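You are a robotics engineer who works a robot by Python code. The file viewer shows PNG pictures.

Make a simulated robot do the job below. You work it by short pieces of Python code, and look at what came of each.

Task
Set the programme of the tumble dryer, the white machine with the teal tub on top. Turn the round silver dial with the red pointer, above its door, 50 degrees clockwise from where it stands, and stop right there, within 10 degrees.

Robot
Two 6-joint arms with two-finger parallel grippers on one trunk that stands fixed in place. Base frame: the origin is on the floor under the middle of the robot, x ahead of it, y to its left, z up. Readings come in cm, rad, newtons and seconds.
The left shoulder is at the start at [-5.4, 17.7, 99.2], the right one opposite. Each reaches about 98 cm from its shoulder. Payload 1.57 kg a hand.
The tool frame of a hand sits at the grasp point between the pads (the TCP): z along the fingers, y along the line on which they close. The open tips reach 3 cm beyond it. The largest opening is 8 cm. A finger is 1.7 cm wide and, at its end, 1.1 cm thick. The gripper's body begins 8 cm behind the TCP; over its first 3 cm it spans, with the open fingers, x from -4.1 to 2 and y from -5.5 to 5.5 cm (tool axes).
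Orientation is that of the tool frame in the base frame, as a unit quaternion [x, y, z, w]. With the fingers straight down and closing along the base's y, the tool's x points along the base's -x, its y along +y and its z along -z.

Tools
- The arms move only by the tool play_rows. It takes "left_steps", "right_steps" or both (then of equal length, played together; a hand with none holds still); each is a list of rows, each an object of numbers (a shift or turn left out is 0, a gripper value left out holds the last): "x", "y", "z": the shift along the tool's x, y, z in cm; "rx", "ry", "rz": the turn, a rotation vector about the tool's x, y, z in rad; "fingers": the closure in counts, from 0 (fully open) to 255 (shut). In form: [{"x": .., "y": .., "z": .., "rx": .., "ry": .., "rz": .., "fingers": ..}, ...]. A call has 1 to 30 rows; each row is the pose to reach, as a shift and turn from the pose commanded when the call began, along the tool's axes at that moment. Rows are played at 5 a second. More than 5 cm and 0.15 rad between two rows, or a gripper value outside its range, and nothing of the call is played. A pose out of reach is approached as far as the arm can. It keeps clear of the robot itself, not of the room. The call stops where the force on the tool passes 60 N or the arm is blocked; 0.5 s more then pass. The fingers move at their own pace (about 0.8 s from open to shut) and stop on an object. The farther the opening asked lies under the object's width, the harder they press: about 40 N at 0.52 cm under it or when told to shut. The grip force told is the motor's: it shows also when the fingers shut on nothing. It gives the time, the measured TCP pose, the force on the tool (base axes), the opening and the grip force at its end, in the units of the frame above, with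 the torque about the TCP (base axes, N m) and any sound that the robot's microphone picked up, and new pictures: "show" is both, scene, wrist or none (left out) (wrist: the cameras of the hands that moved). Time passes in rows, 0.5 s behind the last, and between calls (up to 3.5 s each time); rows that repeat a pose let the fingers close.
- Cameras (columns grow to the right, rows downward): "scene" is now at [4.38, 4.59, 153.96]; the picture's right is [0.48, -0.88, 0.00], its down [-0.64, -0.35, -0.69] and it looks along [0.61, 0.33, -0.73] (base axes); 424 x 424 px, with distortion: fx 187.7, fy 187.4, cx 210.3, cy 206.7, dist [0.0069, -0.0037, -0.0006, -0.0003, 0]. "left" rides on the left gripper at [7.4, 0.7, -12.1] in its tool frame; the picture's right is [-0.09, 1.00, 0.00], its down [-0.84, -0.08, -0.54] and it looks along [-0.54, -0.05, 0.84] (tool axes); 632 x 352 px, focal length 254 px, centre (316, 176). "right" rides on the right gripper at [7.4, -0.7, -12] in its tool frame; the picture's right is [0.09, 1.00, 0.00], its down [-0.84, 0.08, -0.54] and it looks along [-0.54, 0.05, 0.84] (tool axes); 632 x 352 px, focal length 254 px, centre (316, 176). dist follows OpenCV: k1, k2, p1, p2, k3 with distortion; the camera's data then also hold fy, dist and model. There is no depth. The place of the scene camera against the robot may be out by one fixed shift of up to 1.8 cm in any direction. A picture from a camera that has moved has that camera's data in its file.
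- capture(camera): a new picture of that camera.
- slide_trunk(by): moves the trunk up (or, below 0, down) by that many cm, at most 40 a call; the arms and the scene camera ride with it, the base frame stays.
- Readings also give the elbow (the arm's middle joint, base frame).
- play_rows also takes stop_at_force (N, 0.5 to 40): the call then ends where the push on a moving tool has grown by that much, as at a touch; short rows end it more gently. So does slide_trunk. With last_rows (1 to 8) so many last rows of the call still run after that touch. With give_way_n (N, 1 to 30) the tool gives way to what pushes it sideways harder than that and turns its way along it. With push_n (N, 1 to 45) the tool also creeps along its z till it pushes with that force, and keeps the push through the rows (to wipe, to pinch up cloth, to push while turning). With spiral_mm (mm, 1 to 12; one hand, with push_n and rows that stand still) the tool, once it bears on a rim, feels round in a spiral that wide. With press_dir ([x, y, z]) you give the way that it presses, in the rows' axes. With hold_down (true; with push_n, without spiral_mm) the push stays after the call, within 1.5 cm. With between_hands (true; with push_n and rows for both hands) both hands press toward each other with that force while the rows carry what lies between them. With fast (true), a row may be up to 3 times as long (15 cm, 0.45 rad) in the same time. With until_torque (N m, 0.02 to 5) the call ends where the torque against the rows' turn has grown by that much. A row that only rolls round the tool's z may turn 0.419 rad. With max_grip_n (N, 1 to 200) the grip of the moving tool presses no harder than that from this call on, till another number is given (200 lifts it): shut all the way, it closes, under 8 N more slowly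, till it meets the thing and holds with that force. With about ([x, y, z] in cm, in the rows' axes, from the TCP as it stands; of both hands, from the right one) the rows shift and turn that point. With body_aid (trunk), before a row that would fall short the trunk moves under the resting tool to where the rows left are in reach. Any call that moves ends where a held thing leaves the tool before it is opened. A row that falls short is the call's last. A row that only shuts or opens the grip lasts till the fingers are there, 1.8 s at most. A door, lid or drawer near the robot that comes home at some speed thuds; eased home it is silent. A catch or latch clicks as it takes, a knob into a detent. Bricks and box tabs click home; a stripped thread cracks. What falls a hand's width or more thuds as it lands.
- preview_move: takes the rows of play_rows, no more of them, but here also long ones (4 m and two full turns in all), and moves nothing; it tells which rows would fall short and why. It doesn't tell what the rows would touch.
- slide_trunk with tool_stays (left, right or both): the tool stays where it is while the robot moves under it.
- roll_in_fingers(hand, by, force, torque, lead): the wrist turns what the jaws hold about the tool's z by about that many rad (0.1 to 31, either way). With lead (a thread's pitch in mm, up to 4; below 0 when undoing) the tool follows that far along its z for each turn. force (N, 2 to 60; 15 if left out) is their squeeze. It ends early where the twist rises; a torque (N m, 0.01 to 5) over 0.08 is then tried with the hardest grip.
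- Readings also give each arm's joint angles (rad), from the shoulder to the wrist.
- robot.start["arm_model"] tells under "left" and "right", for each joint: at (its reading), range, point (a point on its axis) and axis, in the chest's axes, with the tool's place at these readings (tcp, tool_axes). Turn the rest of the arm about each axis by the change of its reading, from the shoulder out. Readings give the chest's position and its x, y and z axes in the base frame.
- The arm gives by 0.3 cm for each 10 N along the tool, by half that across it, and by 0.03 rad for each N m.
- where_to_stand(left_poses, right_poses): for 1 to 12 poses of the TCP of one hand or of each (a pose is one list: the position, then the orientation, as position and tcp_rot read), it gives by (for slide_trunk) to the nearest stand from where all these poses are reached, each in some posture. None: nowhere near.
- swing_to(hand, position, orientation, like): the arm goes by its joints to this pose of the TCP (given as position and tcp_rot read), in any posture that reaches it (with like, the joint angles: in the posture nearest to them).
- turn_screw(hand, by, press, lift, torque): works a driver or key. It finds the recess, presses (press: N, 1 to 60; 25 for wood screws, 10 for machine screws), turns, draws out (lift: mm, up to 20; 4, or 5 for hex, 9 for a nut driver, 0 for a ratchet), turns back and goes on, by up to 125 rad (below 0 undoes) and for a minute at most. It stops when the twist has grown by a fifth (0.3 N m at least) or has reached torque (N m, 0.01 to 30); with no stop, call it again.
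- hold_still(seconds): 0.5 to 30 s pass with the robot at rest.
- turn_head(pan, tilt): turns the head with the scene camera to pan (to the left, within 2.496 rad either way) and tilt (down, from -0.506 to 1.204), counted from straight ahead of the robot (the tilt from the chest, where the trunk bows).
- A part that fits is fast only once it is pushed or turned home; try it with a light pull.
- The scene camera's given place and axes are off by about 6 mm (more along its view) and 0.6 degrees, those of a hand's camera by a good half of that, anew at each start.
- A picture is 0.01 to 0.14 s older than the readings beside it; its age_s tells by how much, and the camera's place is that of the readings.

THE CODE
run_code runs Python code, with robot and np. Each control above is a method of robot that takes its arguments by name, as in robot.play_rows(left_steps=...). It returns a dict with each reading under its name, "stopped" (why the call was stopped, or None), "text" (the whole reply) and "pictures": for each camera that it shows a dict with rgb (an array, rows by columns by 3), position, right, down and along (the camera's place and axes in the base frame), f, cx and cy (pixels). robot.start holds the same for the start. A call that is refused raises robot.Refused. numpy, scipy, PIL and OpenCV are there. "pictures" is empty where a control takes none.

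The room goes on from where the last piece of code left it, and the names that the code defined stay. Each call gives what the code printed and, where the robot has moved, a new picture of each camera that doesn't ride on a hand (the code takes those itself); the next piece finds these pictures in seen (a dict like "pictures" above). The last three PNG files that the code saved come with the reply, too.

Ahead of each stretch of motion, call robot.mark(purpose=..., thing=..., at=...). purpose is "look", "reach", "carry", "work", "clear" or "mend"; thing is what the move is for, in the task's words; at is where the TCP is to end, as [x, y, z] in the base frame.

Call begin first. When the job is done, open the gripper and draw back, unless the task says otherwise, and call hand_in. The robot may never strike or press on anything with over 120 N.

Request:
begin()

```text
The code runs in /workdir/runs/start0.
t: 0.0
left_position: [26.45, 39.11, 126.85]
left_tcp_rot: [0.0, 1.0, 0.0, 0.0]
left_contact_force: [0.0, 0.2, -0.2]
left_torque: [-0.04, 0.01, 0.03]
left_gripper_width: 7.99
left_finger_force: 0.0
left_joint angles: [0.721, -0.07, 0.0, 0.908, 0.094, 1.463, -0.724]
left_elbow: [-2.52, 15.92, 133.29]
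right_position: [46.07, 7.57, 118.61]
right_tcp_rot: [0.0, 1.0, 0.0, 0.0]
right_contact_force: [0.0, 0.0, 0.0]
right_torque: [-0.02, 0.02, 0.01]
right_gripper_width: 8.01
right_finger_force: 0.1
right_joint angles: [-0.511, 0.457, 0.0, 0.984, -0.07, 1.445, 0.515]
right_elbow: [11.79, -10.19, 128.01]
trunk travel left (down, up): [-27.4, 5.4]
chest position: [-8.44, 0.02, 99.58]
chest axes: [[0.9898, 0.0004, -0.1425], [-0.0004, 1.0, 0.0], [0.1425, 0.0001, 0.9898]]
head pan, tilt: [0.496, 0.812]
at 0 s; pictures: scene
```

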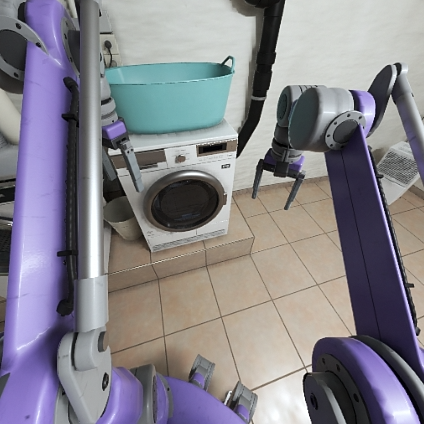

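```python
from PIL import Image
import cv2
print(robot.start.keys())
print(robot.start['text'])
P={}
for c in ['scene','left','right']:
    r=robot.capture(camera=c)
    p=r['pictures'][c]; P[c]=p
    print(c,{k:v for k,v in p.items() if k!='rgb'})
Image.fromarray(P['scene']['rgb']).crop((100,100,260,260)).resize((1120,1120),Image.BICUBIC).save('s.png')
Image.fromarray(P['left']['rgb']).resize((1264,704),Image.BICUBIC).save('l.png')
Image.fromarray(P['right']['rgb']).resize((1264,704),Image.BICUBIC).save('r.png')
print(robot.start['arm_model'])
```

```text
dict_keys(['stopped', 'text', 't', 'left_position', 'left_tcp_rot', 'left_contact_force', 'left_torque', 'left_gripper_width', 'left_finger_force', 'left_joint angles', 'left_elbow', 'right_position', 'right_tcp_rot', 'right_contact_force', 'right_torque', 'right_gripper_width', 'right_finger_force', 'right_joint angles', 'right_elbow', 'trunk travel left (down, up)', 'chest position', 'chest axes', 'head pan, tilt', 'pictures', 'arm_model'])
t: 0.0
left_position: [26.45, 39.11, 126.85]
left_tcp_rot: [0.0, 1.0, 0.0, 0.0]
left_contact_force: [0.0, 0.2, -0.2]
left_torque: [-0.04, 0.01, 0.03]
left_gripper_width: 7.99
left_finger_force: 0.0
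left_joint angles: [0.721, -0.07, 0.0, 0.908, 0.094, 1.463, -0.724]
left_elbow: [-2.52, 15.92, 133.29]
right_position: [46.07, 7.57, 118.61]
right_tcp_rot: [0.0, 1.0, 0.0, 0.0]
right_contact_force: [0.0, 0.0, 0.0]
right_torque: [-0.02, 0.02, 0.01]
right_gripper_width: 8.01
right_finger_force: 0.1
right_joint angles: [-0.511, 0.457, 0.0, 0.984, -0.07, 1.445, 0.515]
right_elbow: [11.79, -10.19, 128.01]
trunk travel left (down, up): [-27.4, 5.4]
chest position: [-8.44, 0.02, 99.58]
chest axes: [[0.9898, 0.0004, -0.1425], [-0.0004, 1.0, 0.0], [0.1425, 0.0001, 0.9898]]
head pan, tilt: [0.496, 0.812]
scene {'position': array([  4.38,   4.59, 153.96]), 'right': array([ 0.4757, -0.8796,  0.    ]), 'down': array([-0.6381, -0.3451, -0.6883]), 'along': array([ 0.6054,  0.3274, -0.7254]), 'f': 187.7, 'cx': 210.3, 'cy': 206.7, 'fy': 187.4, 'dist': array([ 0.0069, -0.0037, -0.0006, -0.0003,  0.    ]), 'model': 'radial', 'age_s': 0.04}
left {'position': array([ 19.03,  39.92, 138.94]), 'right': array([0.0919, 0.9957, 0.0013]), 'down': array([ 0.8377, -0.0781,  0.5405]), 'along': array([ 0.5383, -0.0485, -0.8413]), 'f': 253.6, 'cx': 316.0, 'cy': 176.0, 'age_s': 0.022}
right {'position': array([ 38.47,   7.02, 130.46]), 'right': array([-0.0912,  0.9959, -0.0011]), 'down': array([0.8365, 0.0773, 0.5425]), 'along': array([ 0.5403,  0.0486, -0.8401]), 'f': 253.6, 'cx': 316.0, 'cy': 176.0, 'age_s': 0.046}
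{'left': {'at': [0.72012, -0.06964, 0.0, 0.90827, 0.0946, 1.46346, -0.72466], 'range': [[-2.25147, 2.25147], [-0.90757, 1.46608], [0.0, 0.0], [0.48869, 2.9147], [-2.86234, 2.86234], [-2.00713, 2.00713], [-3.00197, 3.00197]], 'point': [[3.0, 17.66, -16.19], [3.0, 17.66, 0.0], [2.46, 17.18, 10.27], [1.2, 16.08, 34.24], [19.98, 32.55, 53.72], [27.5, 39.15, 53.72], [28.43, 39.15, 47.29]], 'axis': [[0.0, 0.0, 1.0], [0.0, 0.0, 0.0], [0.0, 0.0, 0.0], [0.0, 0.0, 0.0], [-0.7518, -0.6594, 0.0], [-0.6565, 0.7484, -0.0944], [-0.1425, -0.0001, 0.9898]], 'slides': [False, False, False, False, False, False, False], 'tcp': [30.64, 39.15, 31.95], 'tool_axes': [[-0.9898, -0.0004, -0.1425], [-0.0004, 1.0, 0.0], [0.1425, 0.0001, -0.9898]]}, 'right': {'at': [-0.51156, 0.45728, 0.0, 0.98489, -0.07051, 1.44583, 0.5154], 'range': [[-2.25147, 2.25147], [-0.90757, 1.46608], [0.0, 0.0], [0.48869, 2.9147], [-2.86234, 2.86234], [-2.00713, 2.00713], [-3.00197, 3.00197]], 'point': [[3.0, -17.66, -16.19], [3.0, -17.66, 0.0], [6.96, -15.43, 9.24], [16.21, -10.24, 30.79], [39.23, 2.68, 48.31], [47.95, 7.58, 48.31], [48.88, 7.58, 41.88]], 'axis': [[0.0, 0.0, -1.0], [0.0, 0.0, 0.0], [0.0, 0.0, 0.0], [0.0, 0.0, 0.0], [0.872, 0.4895, 0.0], [-0.4882, 0.8699, -0.0705], [0.1429, 0.0, -0.9897]], 'slides': [False, False, False, False, False, False, False], 'tcp': [51.1, 7.58, 26.54], 'tool_axes': [[-0.9897, -0.0004, -0.1429], [-0.0004, 1.0, 0.0], [0.1429, 0.0, -0.9897]]}}
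at 0 s; pictures: s.png, l.png, r.png
```

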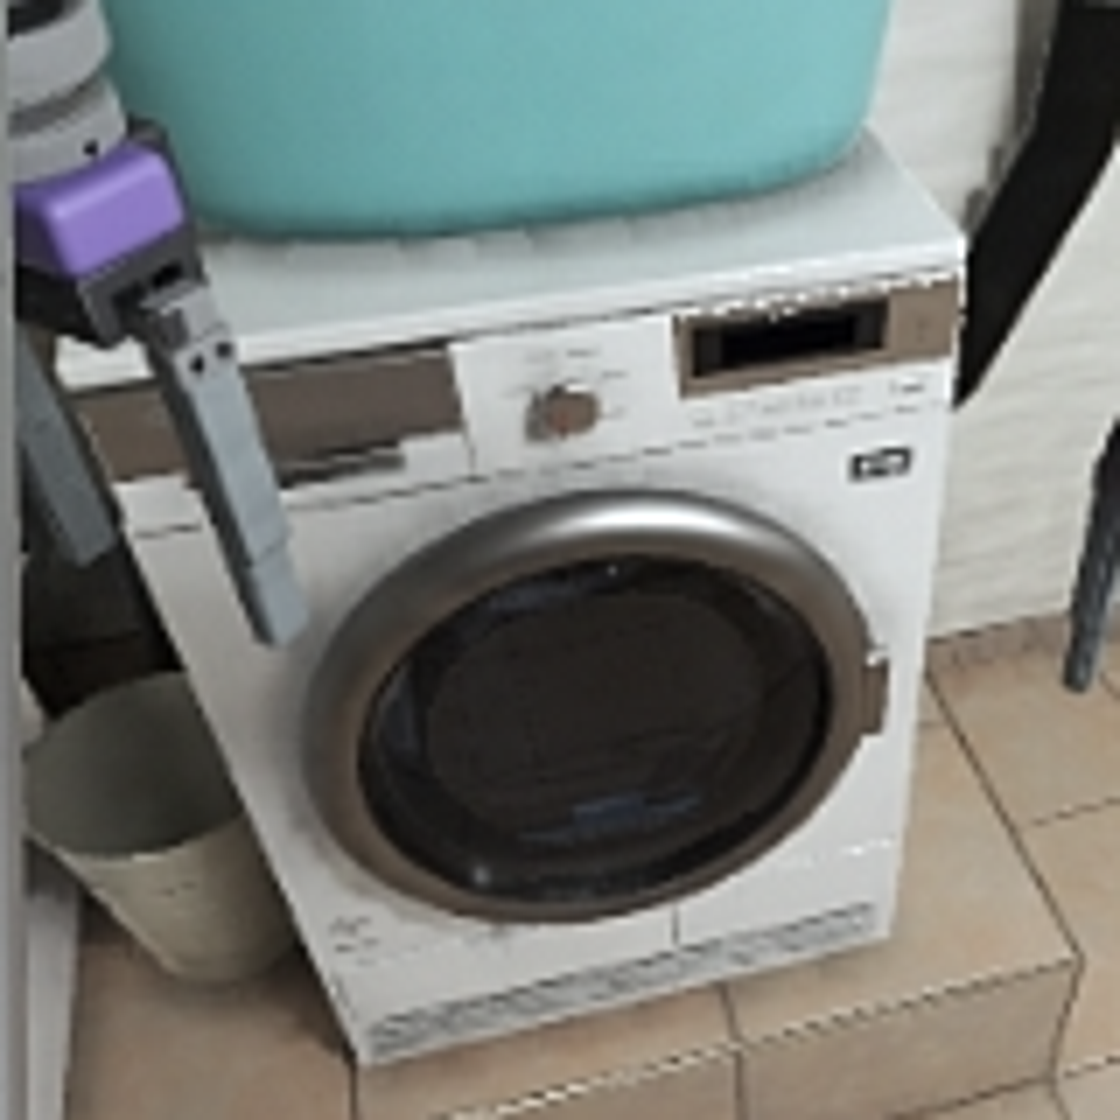

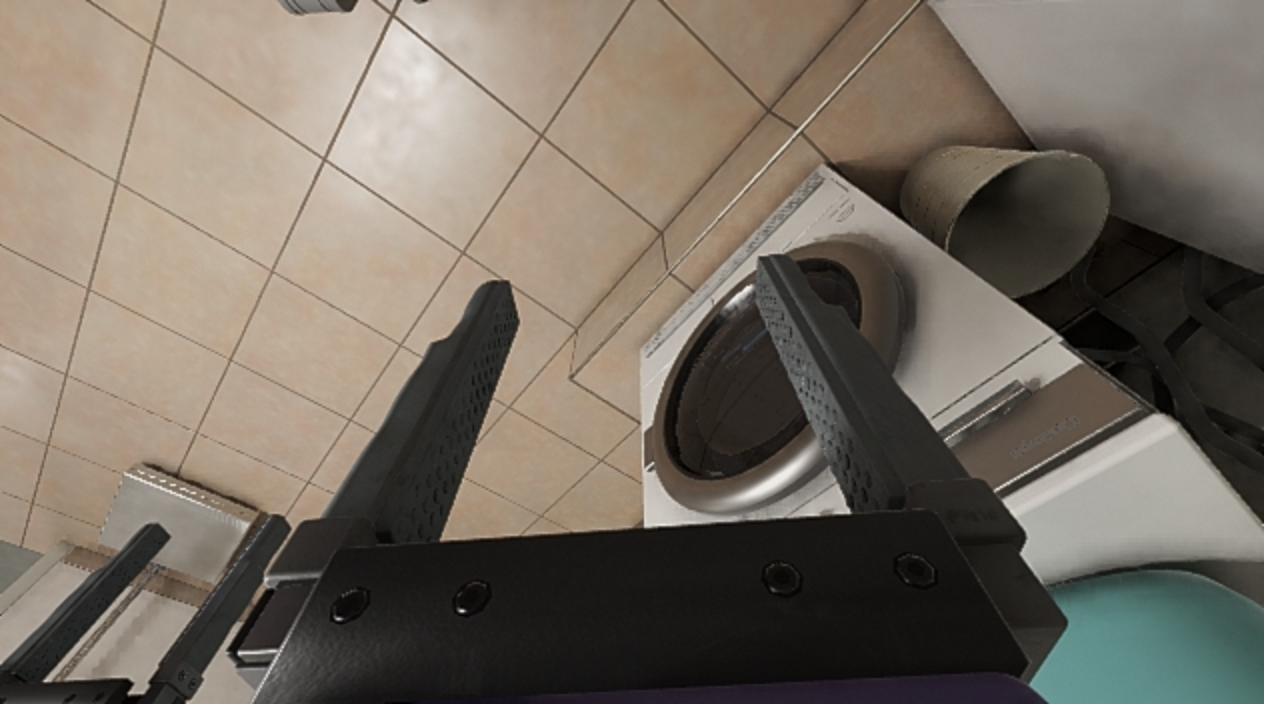

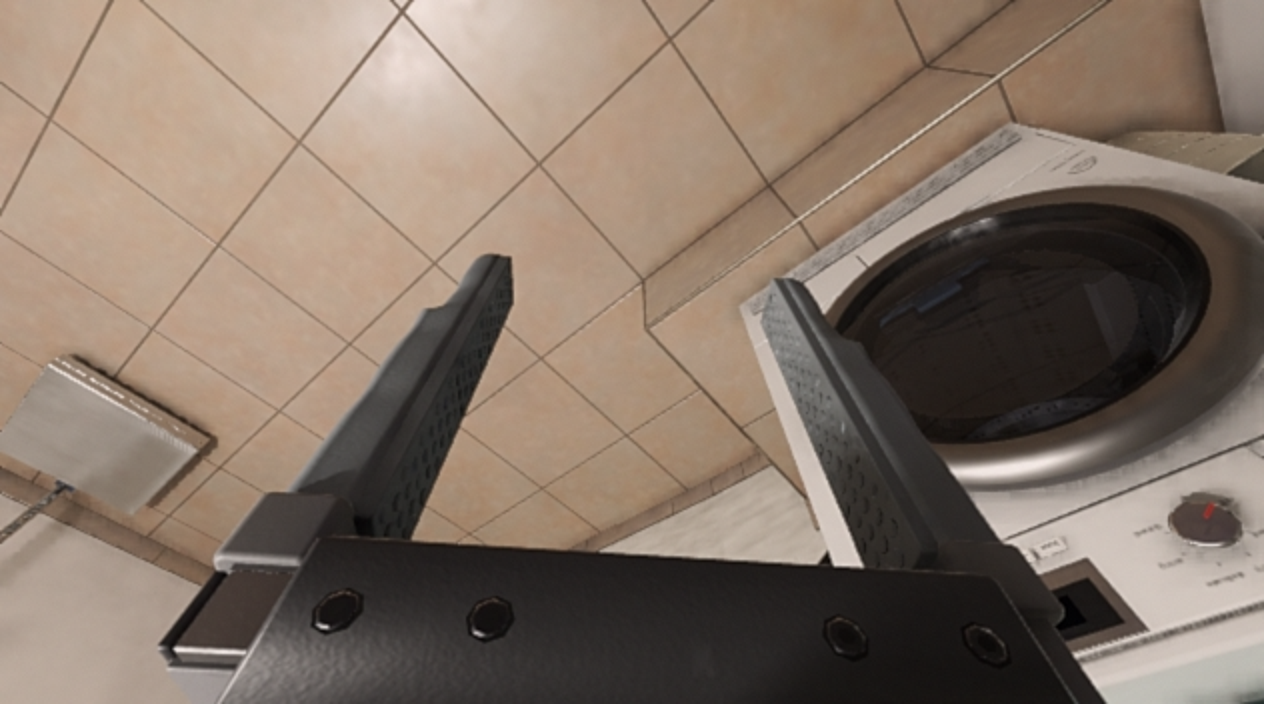

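```python
def ray(p,u,v):
    x=(u-p['cx'])/p['f']; y=(v-p['cy'])/p.get('fy',p['f'])
    if 'dist' in p:
        K=np.array([[p['f'],0,p['cx']],[0,p['fy'],p['cy']],[0,0,1]])
        x,y=cv2.undistortPoints(np.array([[[u,v]]],float),K,np.array(p['dist']))[0,0]
    d=p['right']*x+p['down']*y+p['along']
    return np.array(p['position'],float),d/np.linalg.norm(d)
def tri(rs):
    A=np.zeros((3,3));b=np.zeros(3)
    for o,d in rs:
        M=np.eye(3)-np.outer(d,d);A+=M;b+=M@o
    X=np.linalg.solve(A,b)
    return X.round(2),[round(float(np.linalg.norm(np.cross(X-o,d))),2) for o,d in rs]
def proj(p,X):
    d=np.array(X)-p['position']
    return np.array([p['cx']+p['f']*(d@p['right'])/(d@p['along']),p['cy']+p.get('fy',p['f'])*(d@p['down'])/(d@p['along'])])
def onz(r,z):
    o,d=r; return o+d*(z-o[2])/d[2]
S=lambda u,v:ray(P['scene'],100+u/7-.5,100+v/7-.5)
L=lambda u,v:ray(P['left'],u/2-.5,v/2-.5)
Rr=lambda u,v:ray(P['right'],u/2-.5,v/2-.5)
print('dial',tri([S(570,410),Rr(1205,522)]))
print('bl',tri([S(362,1068),L(824,165),Rr(1013,123)]))
print('br',tri([S(890,936),L(641,348),Rr(741,306)]))
print('plinth',tri([S(1078,958),L(571,378),Rr(648,329)]))
print('tl seam',tri([S(135,535),L(1060,338)]))
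print('disp bl',tri([S(682,398),Rr(1088,558)]))
print('disp tl',tri([S(672,317),Rr(1147,628)]))
for nm,F,a,b in [('L',L,(571,378),(920,2)),('R',Rr,(648,329),(1108,2))]:
    A=onz(F(*a),14);B=onz(F(*b),14);d=B-A;print(nm,A,B,np.degrees(np.arctan2(d[1],d[0])))
A=onz(S(1078,958),14);B=onz(S(450,1118),14);d=B-A;print(A,B,np.degrees(np.arctan2(d[1],d[0])))
Image.fromarray(P['right']['rgb']).crop((500,200,632,352)).resize((1056,1216),Image.BICUBIC).rotate(180).save('r.png')
Image.fromarray(P['scene']['rgb']).resize((1272,1272),Image.BICUBIC).save('s.png')
```

```text
dial (array([ 66.97,  54.48, 104.5 ]), [0.24, 0.24])
bl (array([46.84, 77.64, 28.96]), [0.22, 0.18, 0.37])
br (array([89.04, 35.72, 28.35]), [0.41, 0.49, 0.4])
plinth (array([98.58, 15.7 , 25.59]), [0.36, 0.4, 0.38])
tl seam (array([46.21, 76.  , 99.99]), [0.26, 0.26])
disp bl (array([ 73.26,  49.4 , 103.57]), [0.21, 0.21])
disp tl (array([ 74.21,  50.47, 109.01]), [0.21, 0.21])
L [106.17892308  13.22995556  14.        ] [20.11874793 98.44637653 14.        ] 135.28225200433397
R [105.45927222  17.02696506  14.        ] [26.59987707 95.83548985 14.        ] 135.01848604398484
[107.35825709  16.39177117  14.        ] [51.4619917 72.9569545 14.       ] 134.65921012827724
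at 0 s; pictures: r.png, s.png
```

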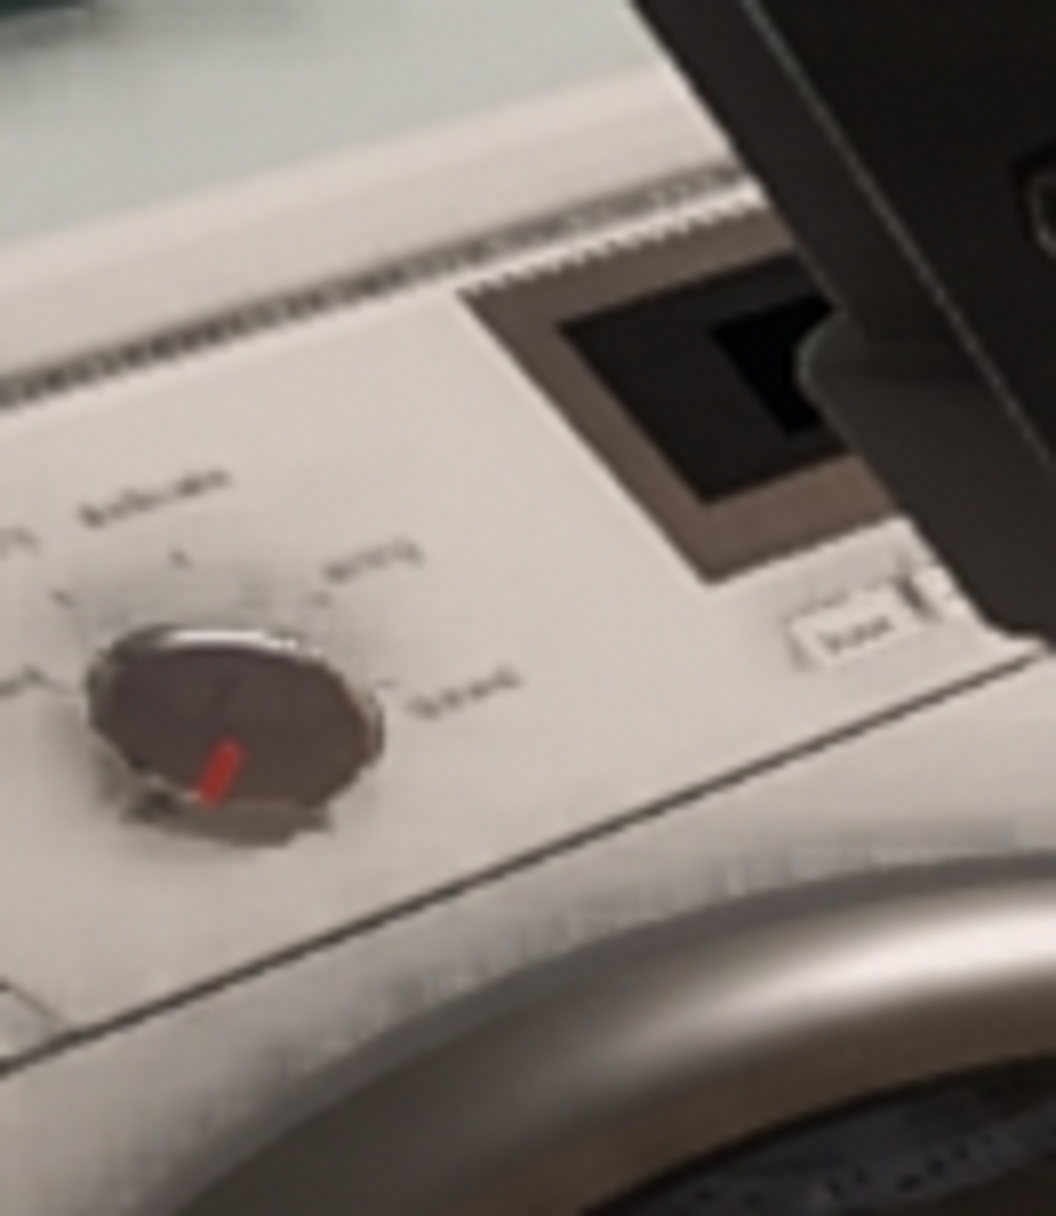

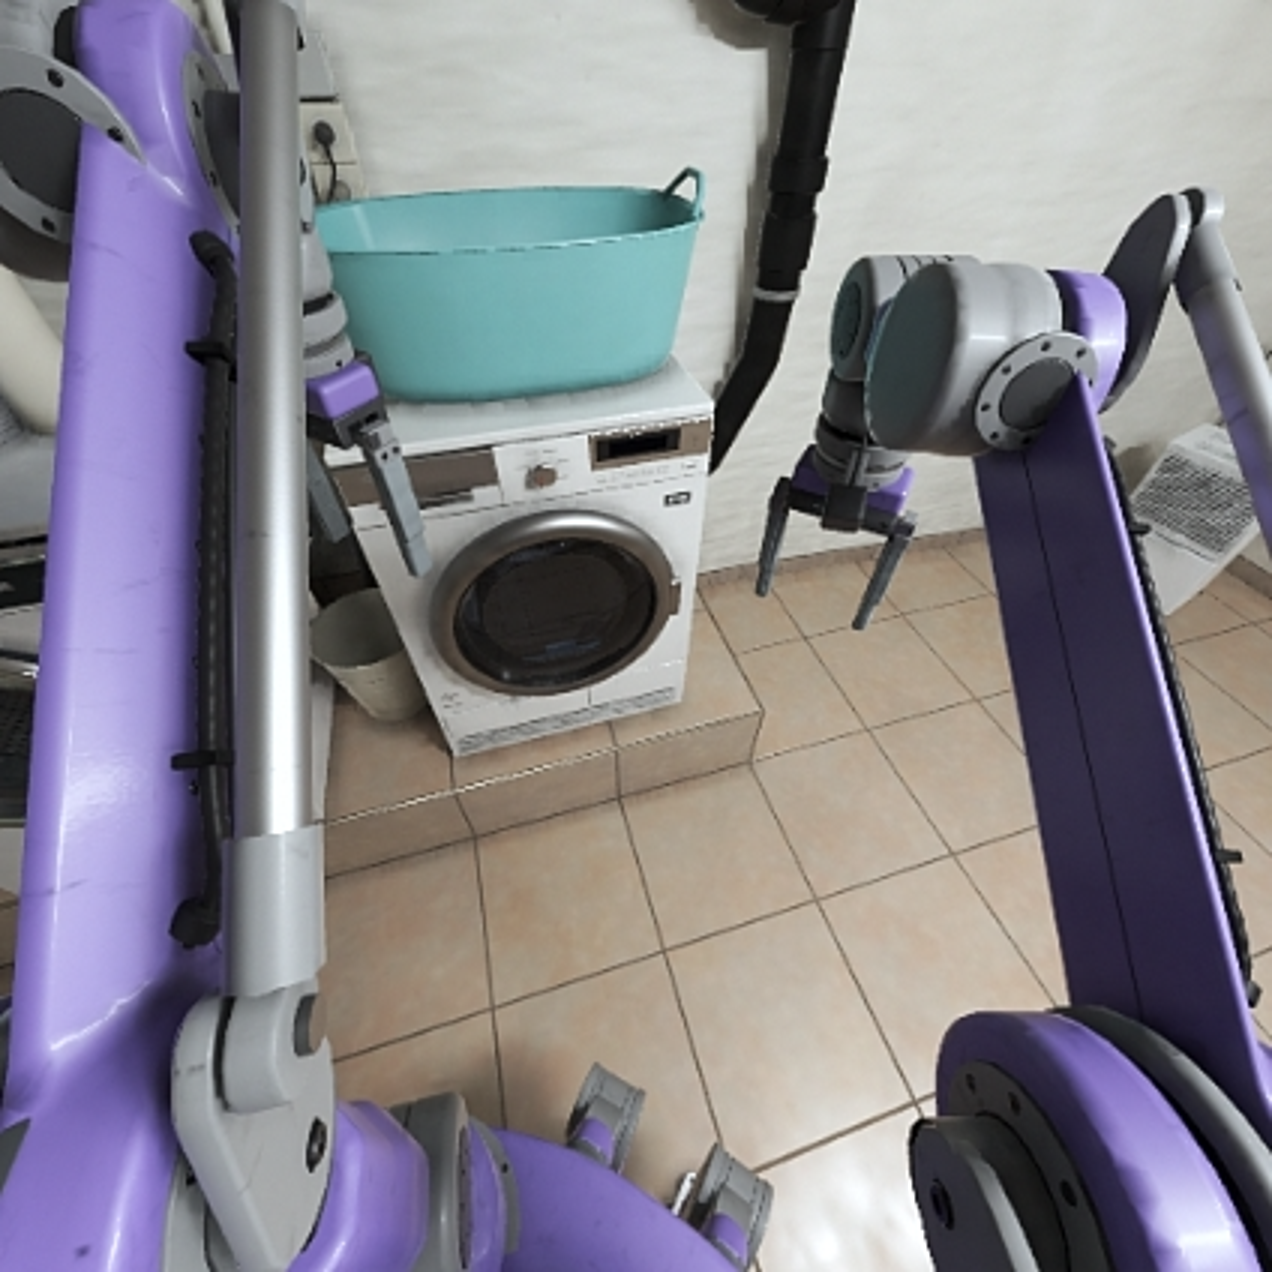

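```python
from scipy.spatial.transform import Rotation as Rot, Slerp
n=np.array([1,1,0])/2**.5; t=np.array([1,-1,0])/2**.5; up=np.array([0,0,1.])
B=np.array([n,t,up])
def onpl(r,nn,c):
    o,d=r; return o+d*(c-o@nn)/(d@nn)
for uv in [(890,936),(920,680),(950,405),(955,355),(960,282),(964,240),(868,128)]:
    print(uv,(B@onpl(S(*uv),t,37.7)).round(1))
for uv in [(824,165),(1060,338),(1086,362),(1143,408),(1172,416)]:
    print(uv,(B@onpl(L(*uv),t,-21.8)).round(1))
RC=lambda u,v:ray(P['right'],632-u/8-.5,352-v/8-.5)
for nm,a,b in [('disp bl',(683,399),(708,585)),('disp tl',(671,316),(458,293)),('in bl',(694,378),(706,503)),('in tl',(690,326),(556,325)),('seam',(475,478),(68,1036)),('dial',(572,411),(235,728))]:
    X,e=tri([S(*a),RC(*b)]);print(nm,(B@X).round(2),e)
def Rtool(tilt=0,roll=0,yaw=np.pi/4):
    h=np.array([np.cos(yaw),np.sin(yaw),0])
    z=h*np.cos(tilt)-up*np.sin(tilt); y=np.cross(up,h); x=np.cross(y,z)
    return Rot.from_matrix(np.array([x,y,z]).T)*Rot.from_rotvec([0,0,roll])
def mkrows(p0,R0,poses,fingers=None):
    rows=[]
    for i,(p,R) in enumerate(poses):
        s=R0.inv().apply(np.array(p)-p0); rv=(R0.inv()*R).as_rotvec()
        row=dict(zip(['x','y','z','rx','ry','rz'],map(float,[*s,*rv])))
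        if fingers is not None: row['fingers']=float(fingers[i])
        rows.append(row)
    return rows
def ease(N,a=0.25):
    v=np.minimum(1,np.minimum((np.arange(N)+.5)/(a*N),(N-np.arange(N)-.5)/(a*N)))
    s=np.cumsum(v);return s/s[-1]
def line(p0,R0,p1,R1,N):
    sl=Slerp([0,1],Rot.concatenate([R0,R1]))
    return [(p0+(p1-p0)*s,sl(min(1,s))) for s in ease(N)]
D=np.array([66.97,54.48,104.5])
p0=np.array(robot.start['left_position']);R0=Rot.from_quat(robot.start['left_tcp_rot'])
for tilt in [0,0.12,0.25]:
    R1=Rtool(tilt); p1=D-12*R1.apply([0,0,1])
    poses=line(p0,R0,p1,R1,20)+[(D,R1),(D,Rtool(tilt,.44)),(D,Rtool(tilt,.88))]
    print(tilt,robot.preview_move(left_steps=mkrows(p0,R0,poses))['text'])
```

```text
(890, 936) [87.3 37.7 29.7]
(920, 680) [86.8 37.7 70.7]
(950, 405) [86.9 37.7 99.5]
(955, 355) [ 86.9  37.7 103.6]
(960, 282) [ 87.4  37.7 109.1]
(964, 240) [ 87.5  37.7 112.1]
(868, 128) [107.6  37.7 112.2]
(824, 165) [ 88.4 -21.8  27.7]
(1060, 338) [ 90.  -21.8  96.6]
(1086, 362) [ 92.4 -21.8  98.5]
(1143, 408) [ 94.3 -21.8 104.1]
(1172, 416) [ 88.7 -21.8 109.4]
disp bl [ 86.64  16.92 103.55] [0.19, 0.19]
disp tl [ 88.17  16.75 109.16] [0.14, 0.14]
in bl [ 87.07  17.89 104.82] [0.17, 0.17]
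in tl [ 87.41  17.84 108.56] [0.22, 0.22]
seam [87.66  1.73 99.18] [0.22, 0.22]
dial [ 85.45   8.92 104.68] [0.22, 0.22]
0 every row is in reach
0.12 every row is in reach
0.25 every row is in reach
at 0 s; pictures: scene
```

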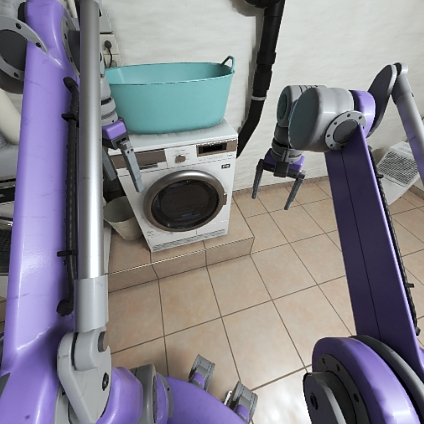

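```python
D=B.T@np.array([85.5,8.9,104.6])
R1=Rtool(0); p1=D-10*n
N=22
rows=mkrows(p0,R0,line(p0,R0,p1,R1,N),fingers=np.round(ease(N)*55))
print(robot.preview_move(left_steps=rows)['text'])
robot.mark(purpose='reach',thing='round silver dial with the red pointer',at=[float(v) for v in p1])
r=robot.play_rows(left_steps=rows,show='both')
print(r['text'])
pc,Rc=p1.copy(),R1
W1=r['pictures']['left']; print({k:v for k,v in W1.items() if k!='rgb'})
Image.fromarray(W1['rgb']).resize((1264,704),Image.BICUBIC).save('l.png')
print(proj(W1,D))
```

```text
every row is in reach
t: 4.8
left_position: [59.71, 47.19, 104.54]
left_tcp_rot: [-0.271, 0.652, 0.27, 0.654]
left_contact_force: [0.1, 0.1, 0.3]
left_torque: [-0.02, -0.02, -0.02]
left_gripper_width: 6.26
left_finger_force: 0.0
left_joint angles: [0.281, 0.44, 0.0, 2.201, -1.778, 0.522, 1.855]
left_elbow: [12.83, 21.69, 127.97]
right_position: [46.08, 7.58, 118.61]
right_tcp_rot: [0.0, 1.0, 0.0, 0.0]
right_contact_force: [0.9, 0.0, -0.4]
right_torque: [-0.04, 0.02, -0.01]
right_gripper_width: 8.01
right_finger_force: 0.1
right_joint angles: [-0.511, 0.457, 0.0, 0.984, -0.07, 1.445, 0.515]
right_elbow: [11.79, -10.19, 128.01]
left joints allow a turn about the tool's z of: [4.712, -1.047]
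trunk travel left (down, up): [-27.4, 5.4]
chest position: [-8.44, 0.02, 99.58]
chest axes: [[0.9898, 0.0, -0.1426], [0.0, 1.0, 0.0], [0.1426, 0.0, 0.9898]]
head pan, tilt: [0.496, 0.812]
{'position': array([50.46, 39.11, 97.12]), 'right': array([-0.7073,  0.7013,  0.0885]), 'down': array([-0.3296, -0.438 ,  0.8364]), 'along': array([0.6253, 0.5624, 0.5409]), 'f': 253.6, 'cx': 316.0, 'cy': 176.0, 'age_s': 0.026}
[312.61568152 112.24003508]
at 5 s; pictures: scene, l.png
```

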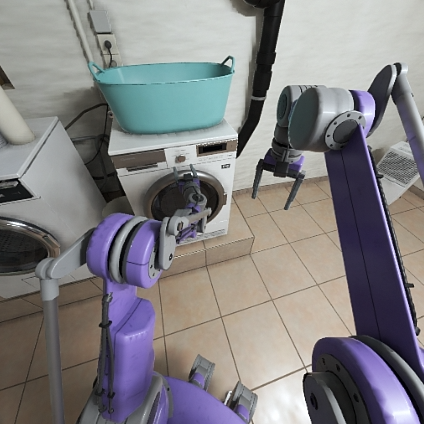

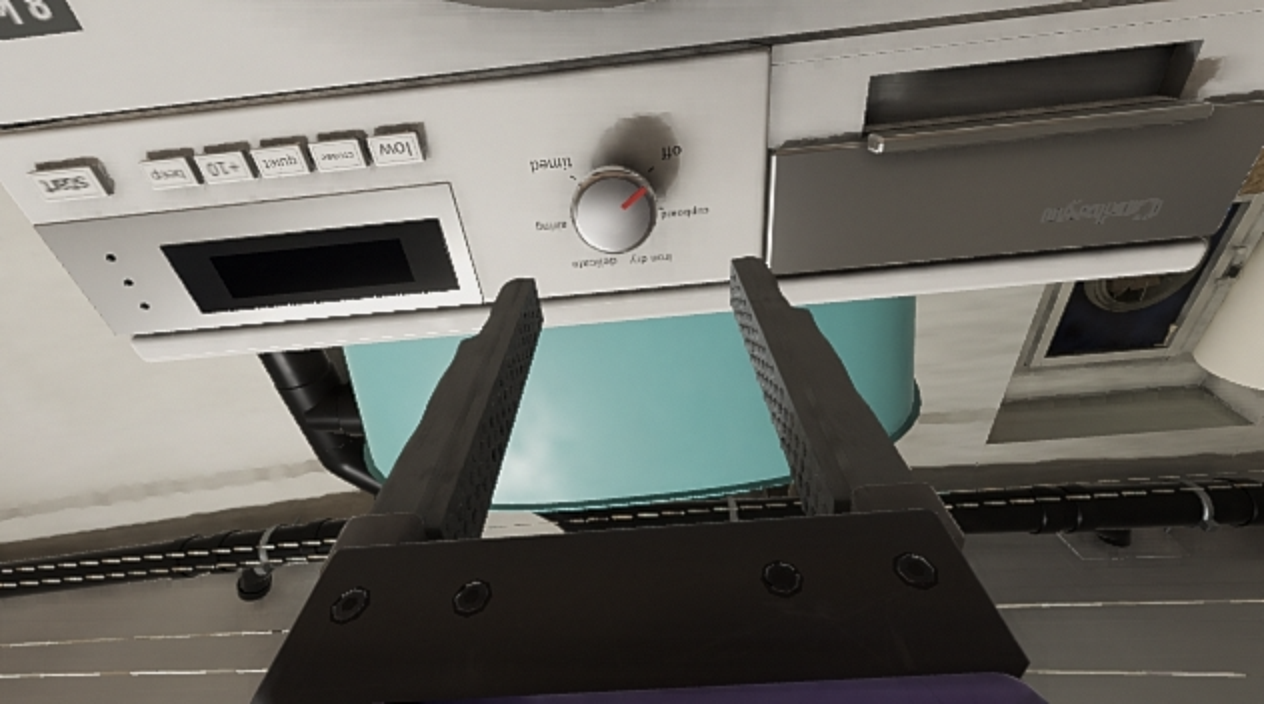

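```python
def rect(p,nc,t0,t1,z0,z1,s=60):
    ts=t0+(np.arange(int((t1-t0)*s))+.5)/s; zs=z1-(np.arange(int((z1-z0)*s))+.5)/s
    T,Z=np.meshgrid(ts,zs)
    X=nc*n+T[...,None]*t+Z[...,None]*up-p['position']
    w=X@p['along']; x=(X@p['right'])/w; y=(X@p['down'])/w
    if 'dist' in p:
        k1,k2,p1_,p2_,k3=p['dist']; r2=x*x+y*y; k=1+k1*r2+k2*r2*r2
        x,y=x*k+2*p1_*x*y+p2_*(r2+2*x*x),y*k+p1_*(r2+2*y*y)+2*p2_*x*y
    return cv2.remap(p['rgb'],(p['cx']+p['f']*x).astype('f4'),(p['cy']+p.get('fy',p['f'])*y).astype('f4'),cv2.INTER_CUBIC)
Image.fromarray(W1['rgb']).crop((257,50,367,150)).resize((1100,1000),Image.BICUBIC).save('a.png')
R2=robot.capture(camera='right')['pictures']['right']
Image.fromarray(R2['rgb']).crop((562,225,632,305)).resize((980,1120),Image.BICUBIC).save('b.png')
Image.fromarray(np.vstack([rect(q,87.4,-5,30,97,112,30) for q in [W1,R2,seen['scene']]])).save('c.png')
```

```text
at 5 s; pictures: a.png, b.png, c.png
```

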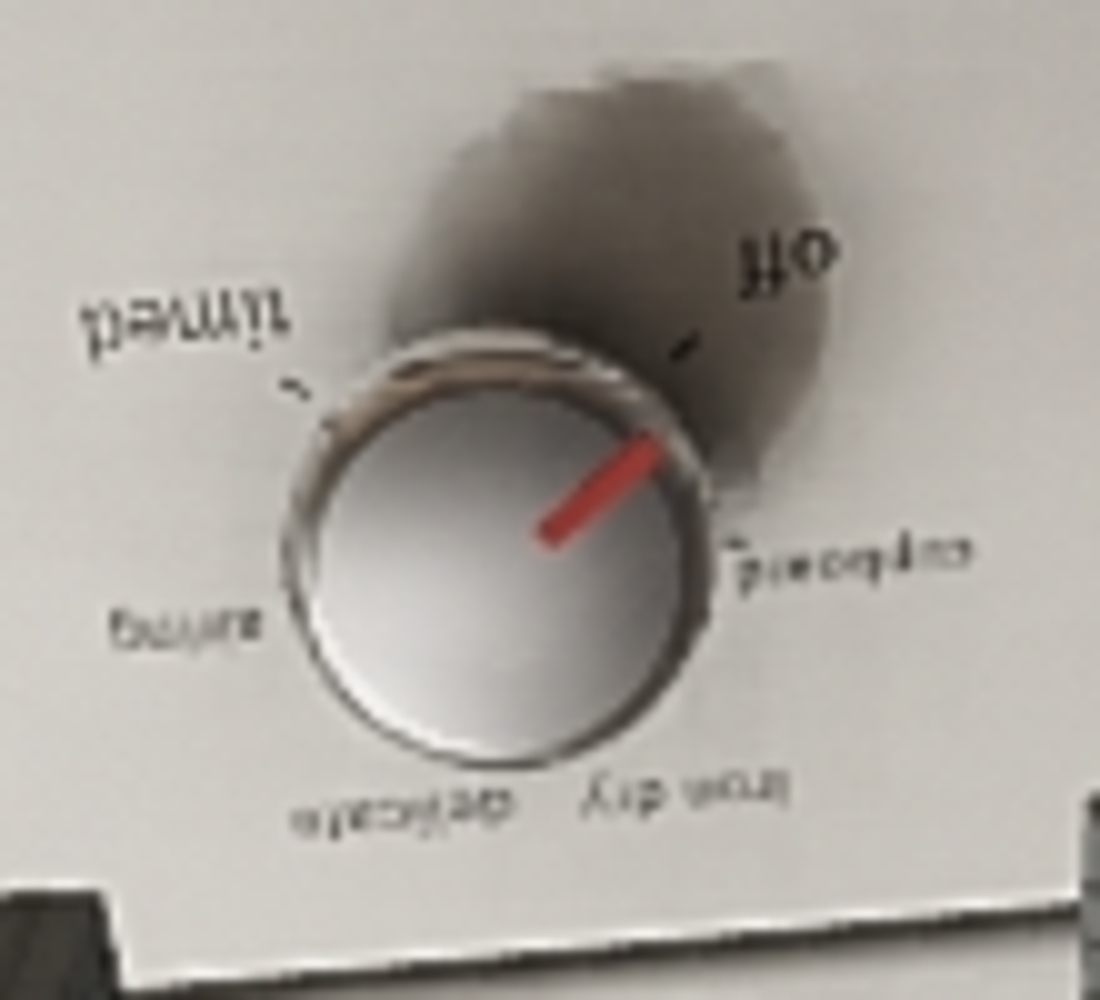

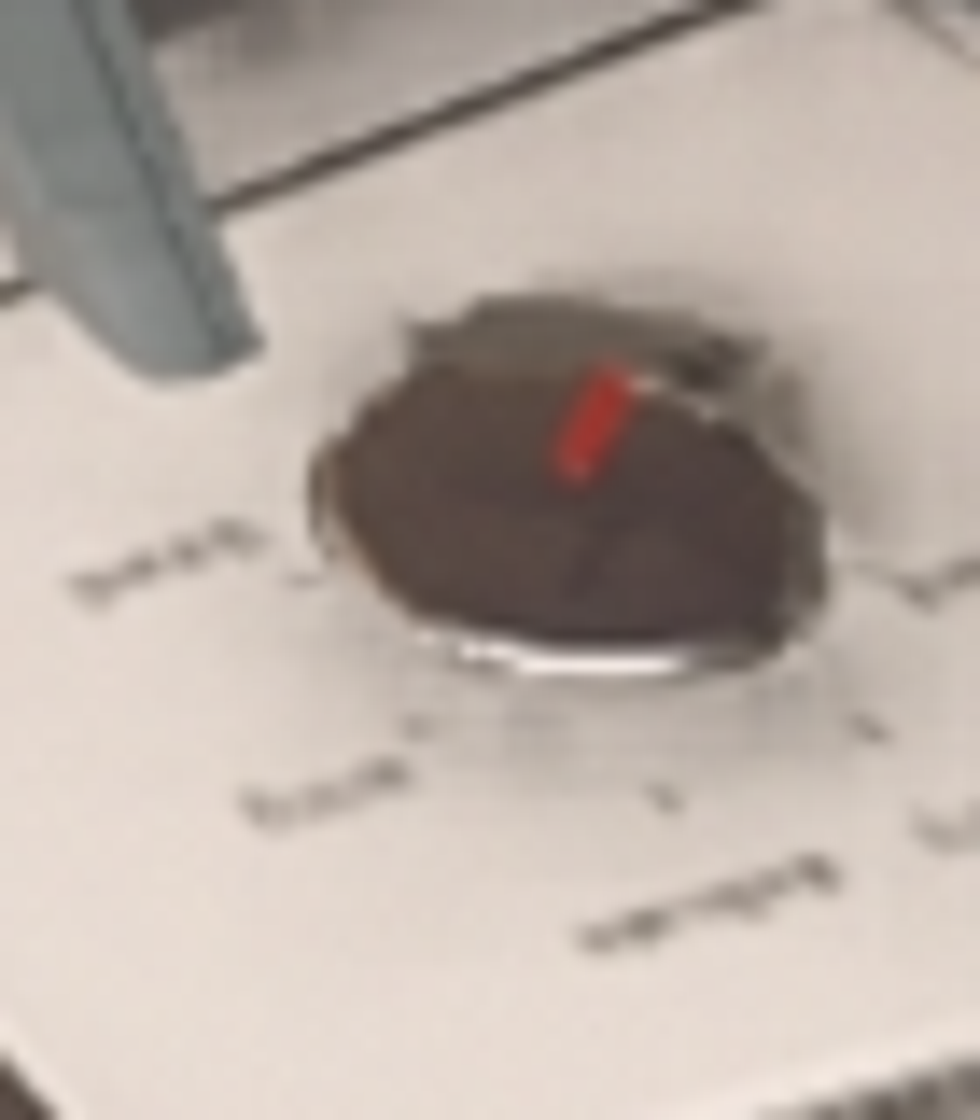

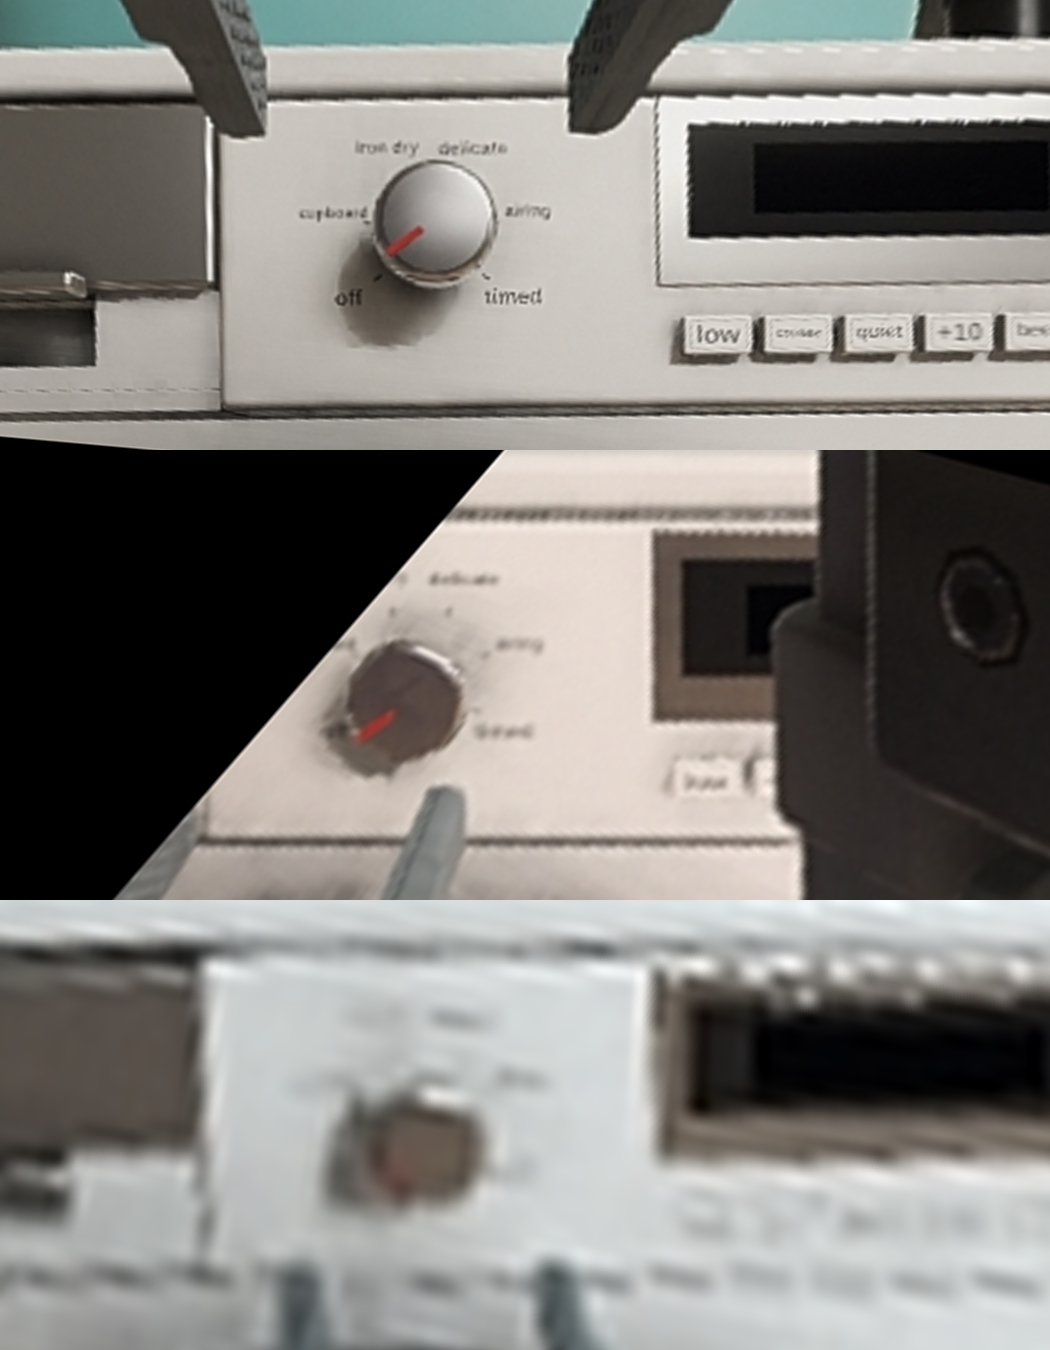

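```python
A_=lambda u,v:ray(W1,257+u/10-.5,50+v/10-.5)
B_=lambda u,v:ray(R2,562+u/14-.5,225+v/14-.5)
for nm,a,b in [('ptr in',(542,537),(568,478)),('ptr out',(660,442),(622,372)),('tick timed',(296,388),(300,579)),('tick cup',(733,543),(875,572)),('timed',(185,318),(168,560)),('airing',(185,628),(327,795)),('delicate',(403,815),(710,903))]:
    X,e=tri([A_(*a),B_(*b)]);print(nm,(B@X).round(2),e)
def rr(p,u,v,k):
    X=87.4*n+(-5+u/30)*t+(112-(v-450*k)/30)*up; d=X-p['position'];return np.array(p['position']),d/np.linalg.norm(d)
for nm,a,b in [('disp bl',(659,285),(653,721)),('in bl',(690,237),(681,676)),('in tl',(688,124),(683,560)),('seam',(222,410),(205,839))]:
    X,e=tri([rr(W1,*a,0),rr(R2,*b,1)]);print(nm,(B@X).round(2),e)
def grid(im,t0,z1,s):
    im=im.copy()
    for k in range(0,im.shape[1],s):
        cv2.line(im,(k,0),(k,im.shape[0]),(0,200,0),1);cv2.putText(im,str(t0+k//s),(k+2,12),0,.45,(0,0,255))
    for k in range(0,im.shape[0],s):
        cv2.line(im,(0,k),(im.shape[1],k),(0,200,0),1);cv2.putText(im,str(z1-k//s),(2,k+26 if k==0 else k-2),0,.45,(0,0,255))
    return im
Image.fromarray(np.hstack([grid(rect(W1,nc,5,14,100,109,80),5,109,80) for nc in (85.9,88.0)])).save('a.png')
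# check of the hand camera against the finger tips
Rm=Rot.from_quat(r['left_tcp_rot']);pm=np.array(r['left_position'])
im=cv2.resize(W1['rgb'],None,fx=6,fy=6,interpolation=cv2.INTER_CUBIC)
for sy in (-1,1):
    for x in (-.85,0,.85):
        for z in (3,0,-3):
            q=(proj(W1,pm+Rm.apply([x,sy*3.13,z]))+.5)*6; cv2.circle(im,tuple(int(v) for v in q),3,(255,0,0),-1)
Image.fromarray(im[600:1500,1300:2600]).save('b.png')
```

```text
ptr in [ 85.81   8.78 103.96] [0.24, 0.24]
ptr out [ 85.67   7.64 103.19] [0.27, 0.27]
tick timed [ 87.82  11.03 102.97] [0.25, 0.25]
tick cup [ 87.99   6.96 104.85] [0.3, 0.3]
timed [ 87.78  11.92 102.26] [0.28, 0.28]
airing [ 87.87  12.48 105.18] [0.25, 0.25]
delicate [ 87.91  10.56 107.35] [0.27, 0.27]
disp bl [ 87.72  16.9  102.68] [0.21, 0.21]
in bl [ 87.56  17.87 104.25] [0.22, 0.22]
in tl [ 87.73  17.9  108.1 ] [0.19, 0.19]
seam [88.37  1.83 98.46] [0.34, 0.34]
at 5 s; pictures: a.png, b.png
```

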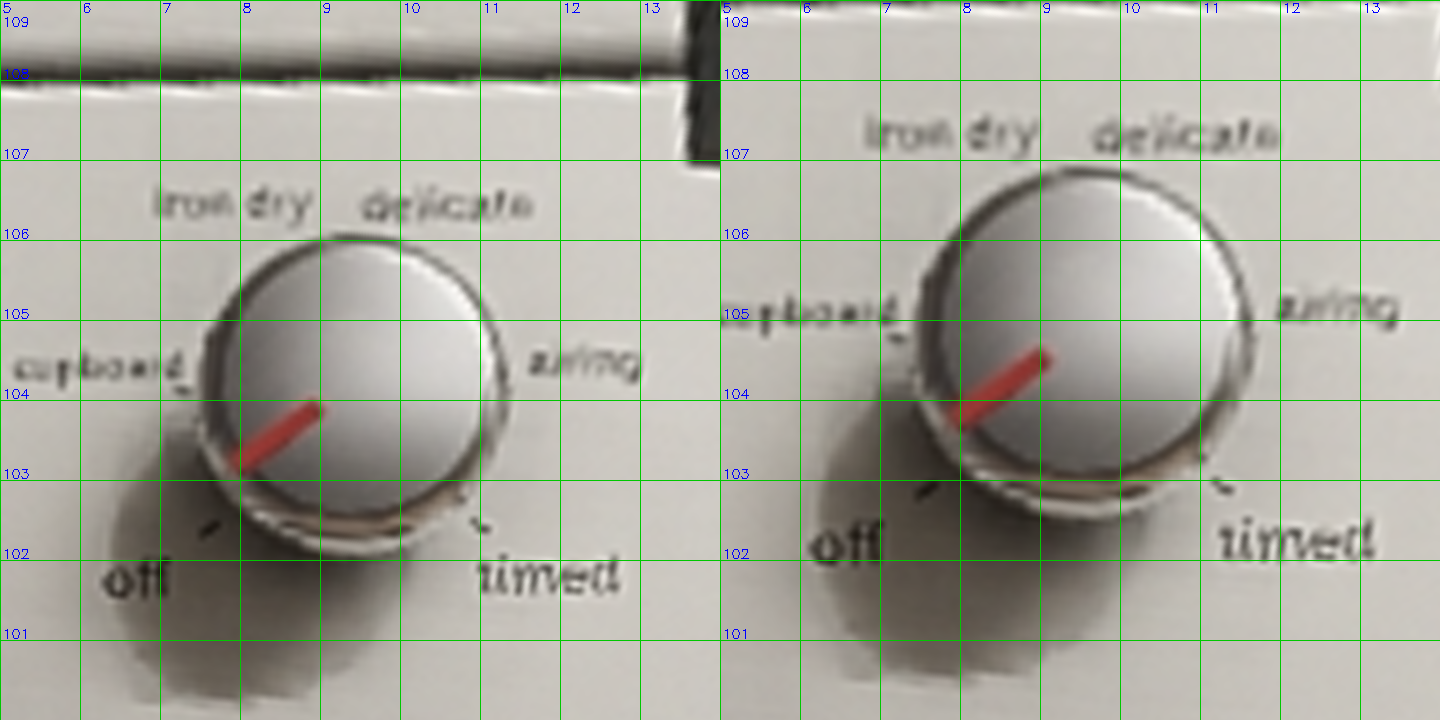

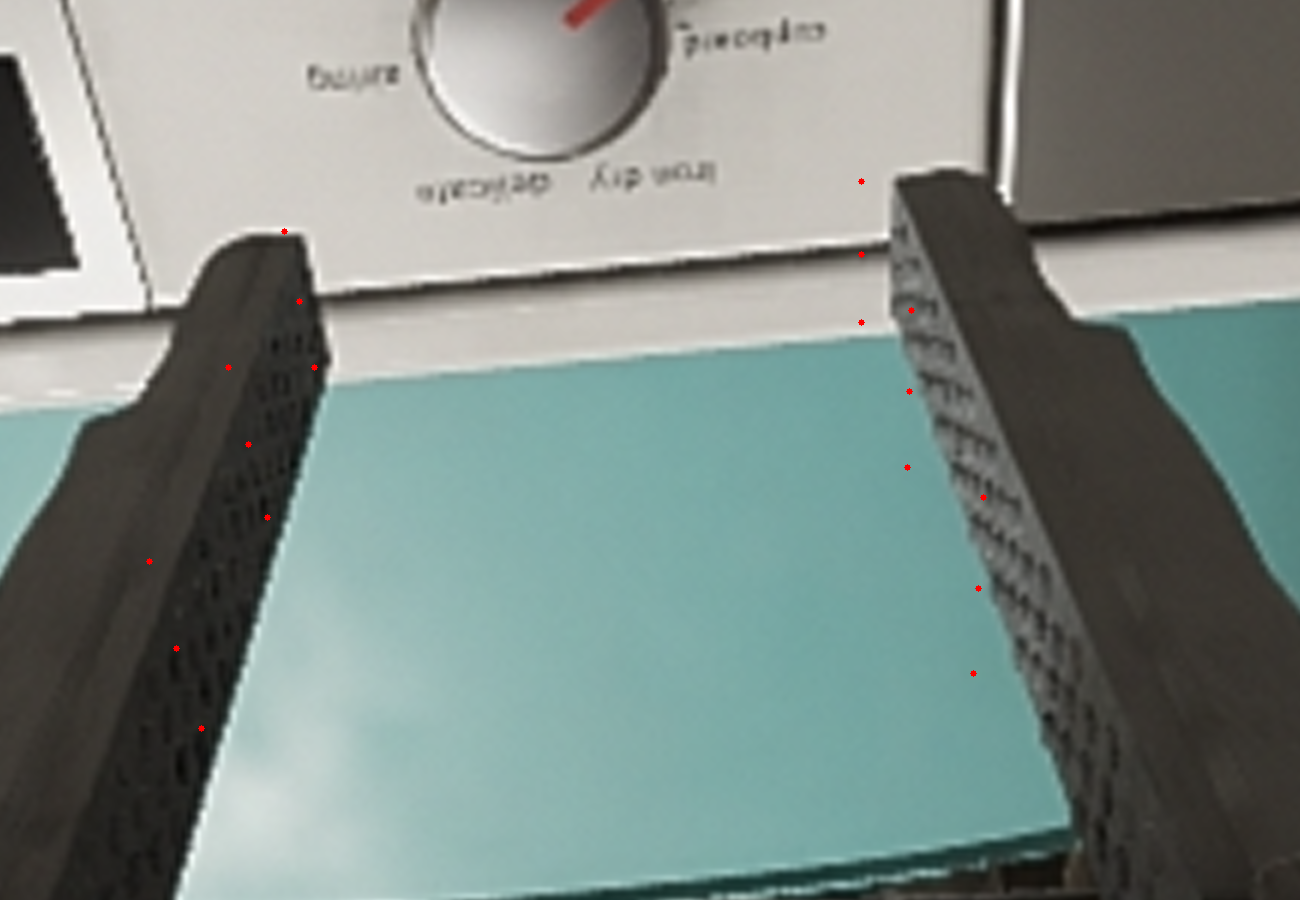

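```python
p2=B.T@np.array([82.8,9.65,104.25])
robot.mark(purpose='reach',thing='round silver dial with the red pointer',at=[float(v) for v in p2])
r=robot.play_rows(left_steps=mkrows(pc,Rc,line(pc,Rc,p2,Rc,7)),show='wrist')
print(r['text']); pc=p2.copy()
W2=robot.capture(camera='left')['pictures']['left']
pm=np.array(r['left_position']);Rm=Rot.from_quat(r['left_tcp_rot']);print(B@pm)
Image.fromarray(W2['rgb']).resize((1264,704),Image.BICUBIC).save('l.png')
Image.fromarray(W2['rgb']).crop((240,80,400,200)).resize((1280,960),Image.BICUBIC).save('b.png')
Image.fromarray(np.hstack([grid(rect(W2,nc,5,14,100,109,80),5,109,80) for nc in (85.9,88.0)])).save('a.png')
```

```text
t: 6.6
left_position: [65.32, 51.62, 104.21]
left_tcp_rot: [-0.272, 0.652, 0.271, 0.654]
left_contact_force: [0.1, -0.2, -0.3]
left_torque: [0.01, 0.01, 0.01]
left_gripper_width: 6.26
left_finger_force: 0.0
left_joint angles: [0.328, 0.6, 0.0, 2.082, -1.794, 0.476, 1.873]
left_elbow: [16.84, 23.98, 124.66]
right_position: [46.07, 7.57, 118.61]
right_tcp_rot: [0.0, 1.0, 0.0, 0.0]
right_contact_force: [0.4, -0.4, 0.5]
right_torque: [-0.02, 0.03, -0.03]
right_gripper_width: 8.01
right_finger_force: 0.1
right_joint angles: [-0.511, 0.457, 0.0, 0.984, -0.07, 1.445, 0.515]
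right_elbow: [11.79, -10.19, 128.01]
left joints allow a turn about the tool's z of: [4.887, -1.047]
trunk travel left (down, up): [-27.4, 5.4]
chest position: [-8.44, 0.02, 99.58]
chest axes: [[0.9898, 0.0, -0.1426], [0.0, 1.0, 0.0], [0.1426, 0.0, 0.9898]]
head pan, tilt: [0.496, 0.812]
[ 82.68906699   9.6873629  104.21      ]
at 7 s; pictures: scene, l.png, b.png, a.png
```

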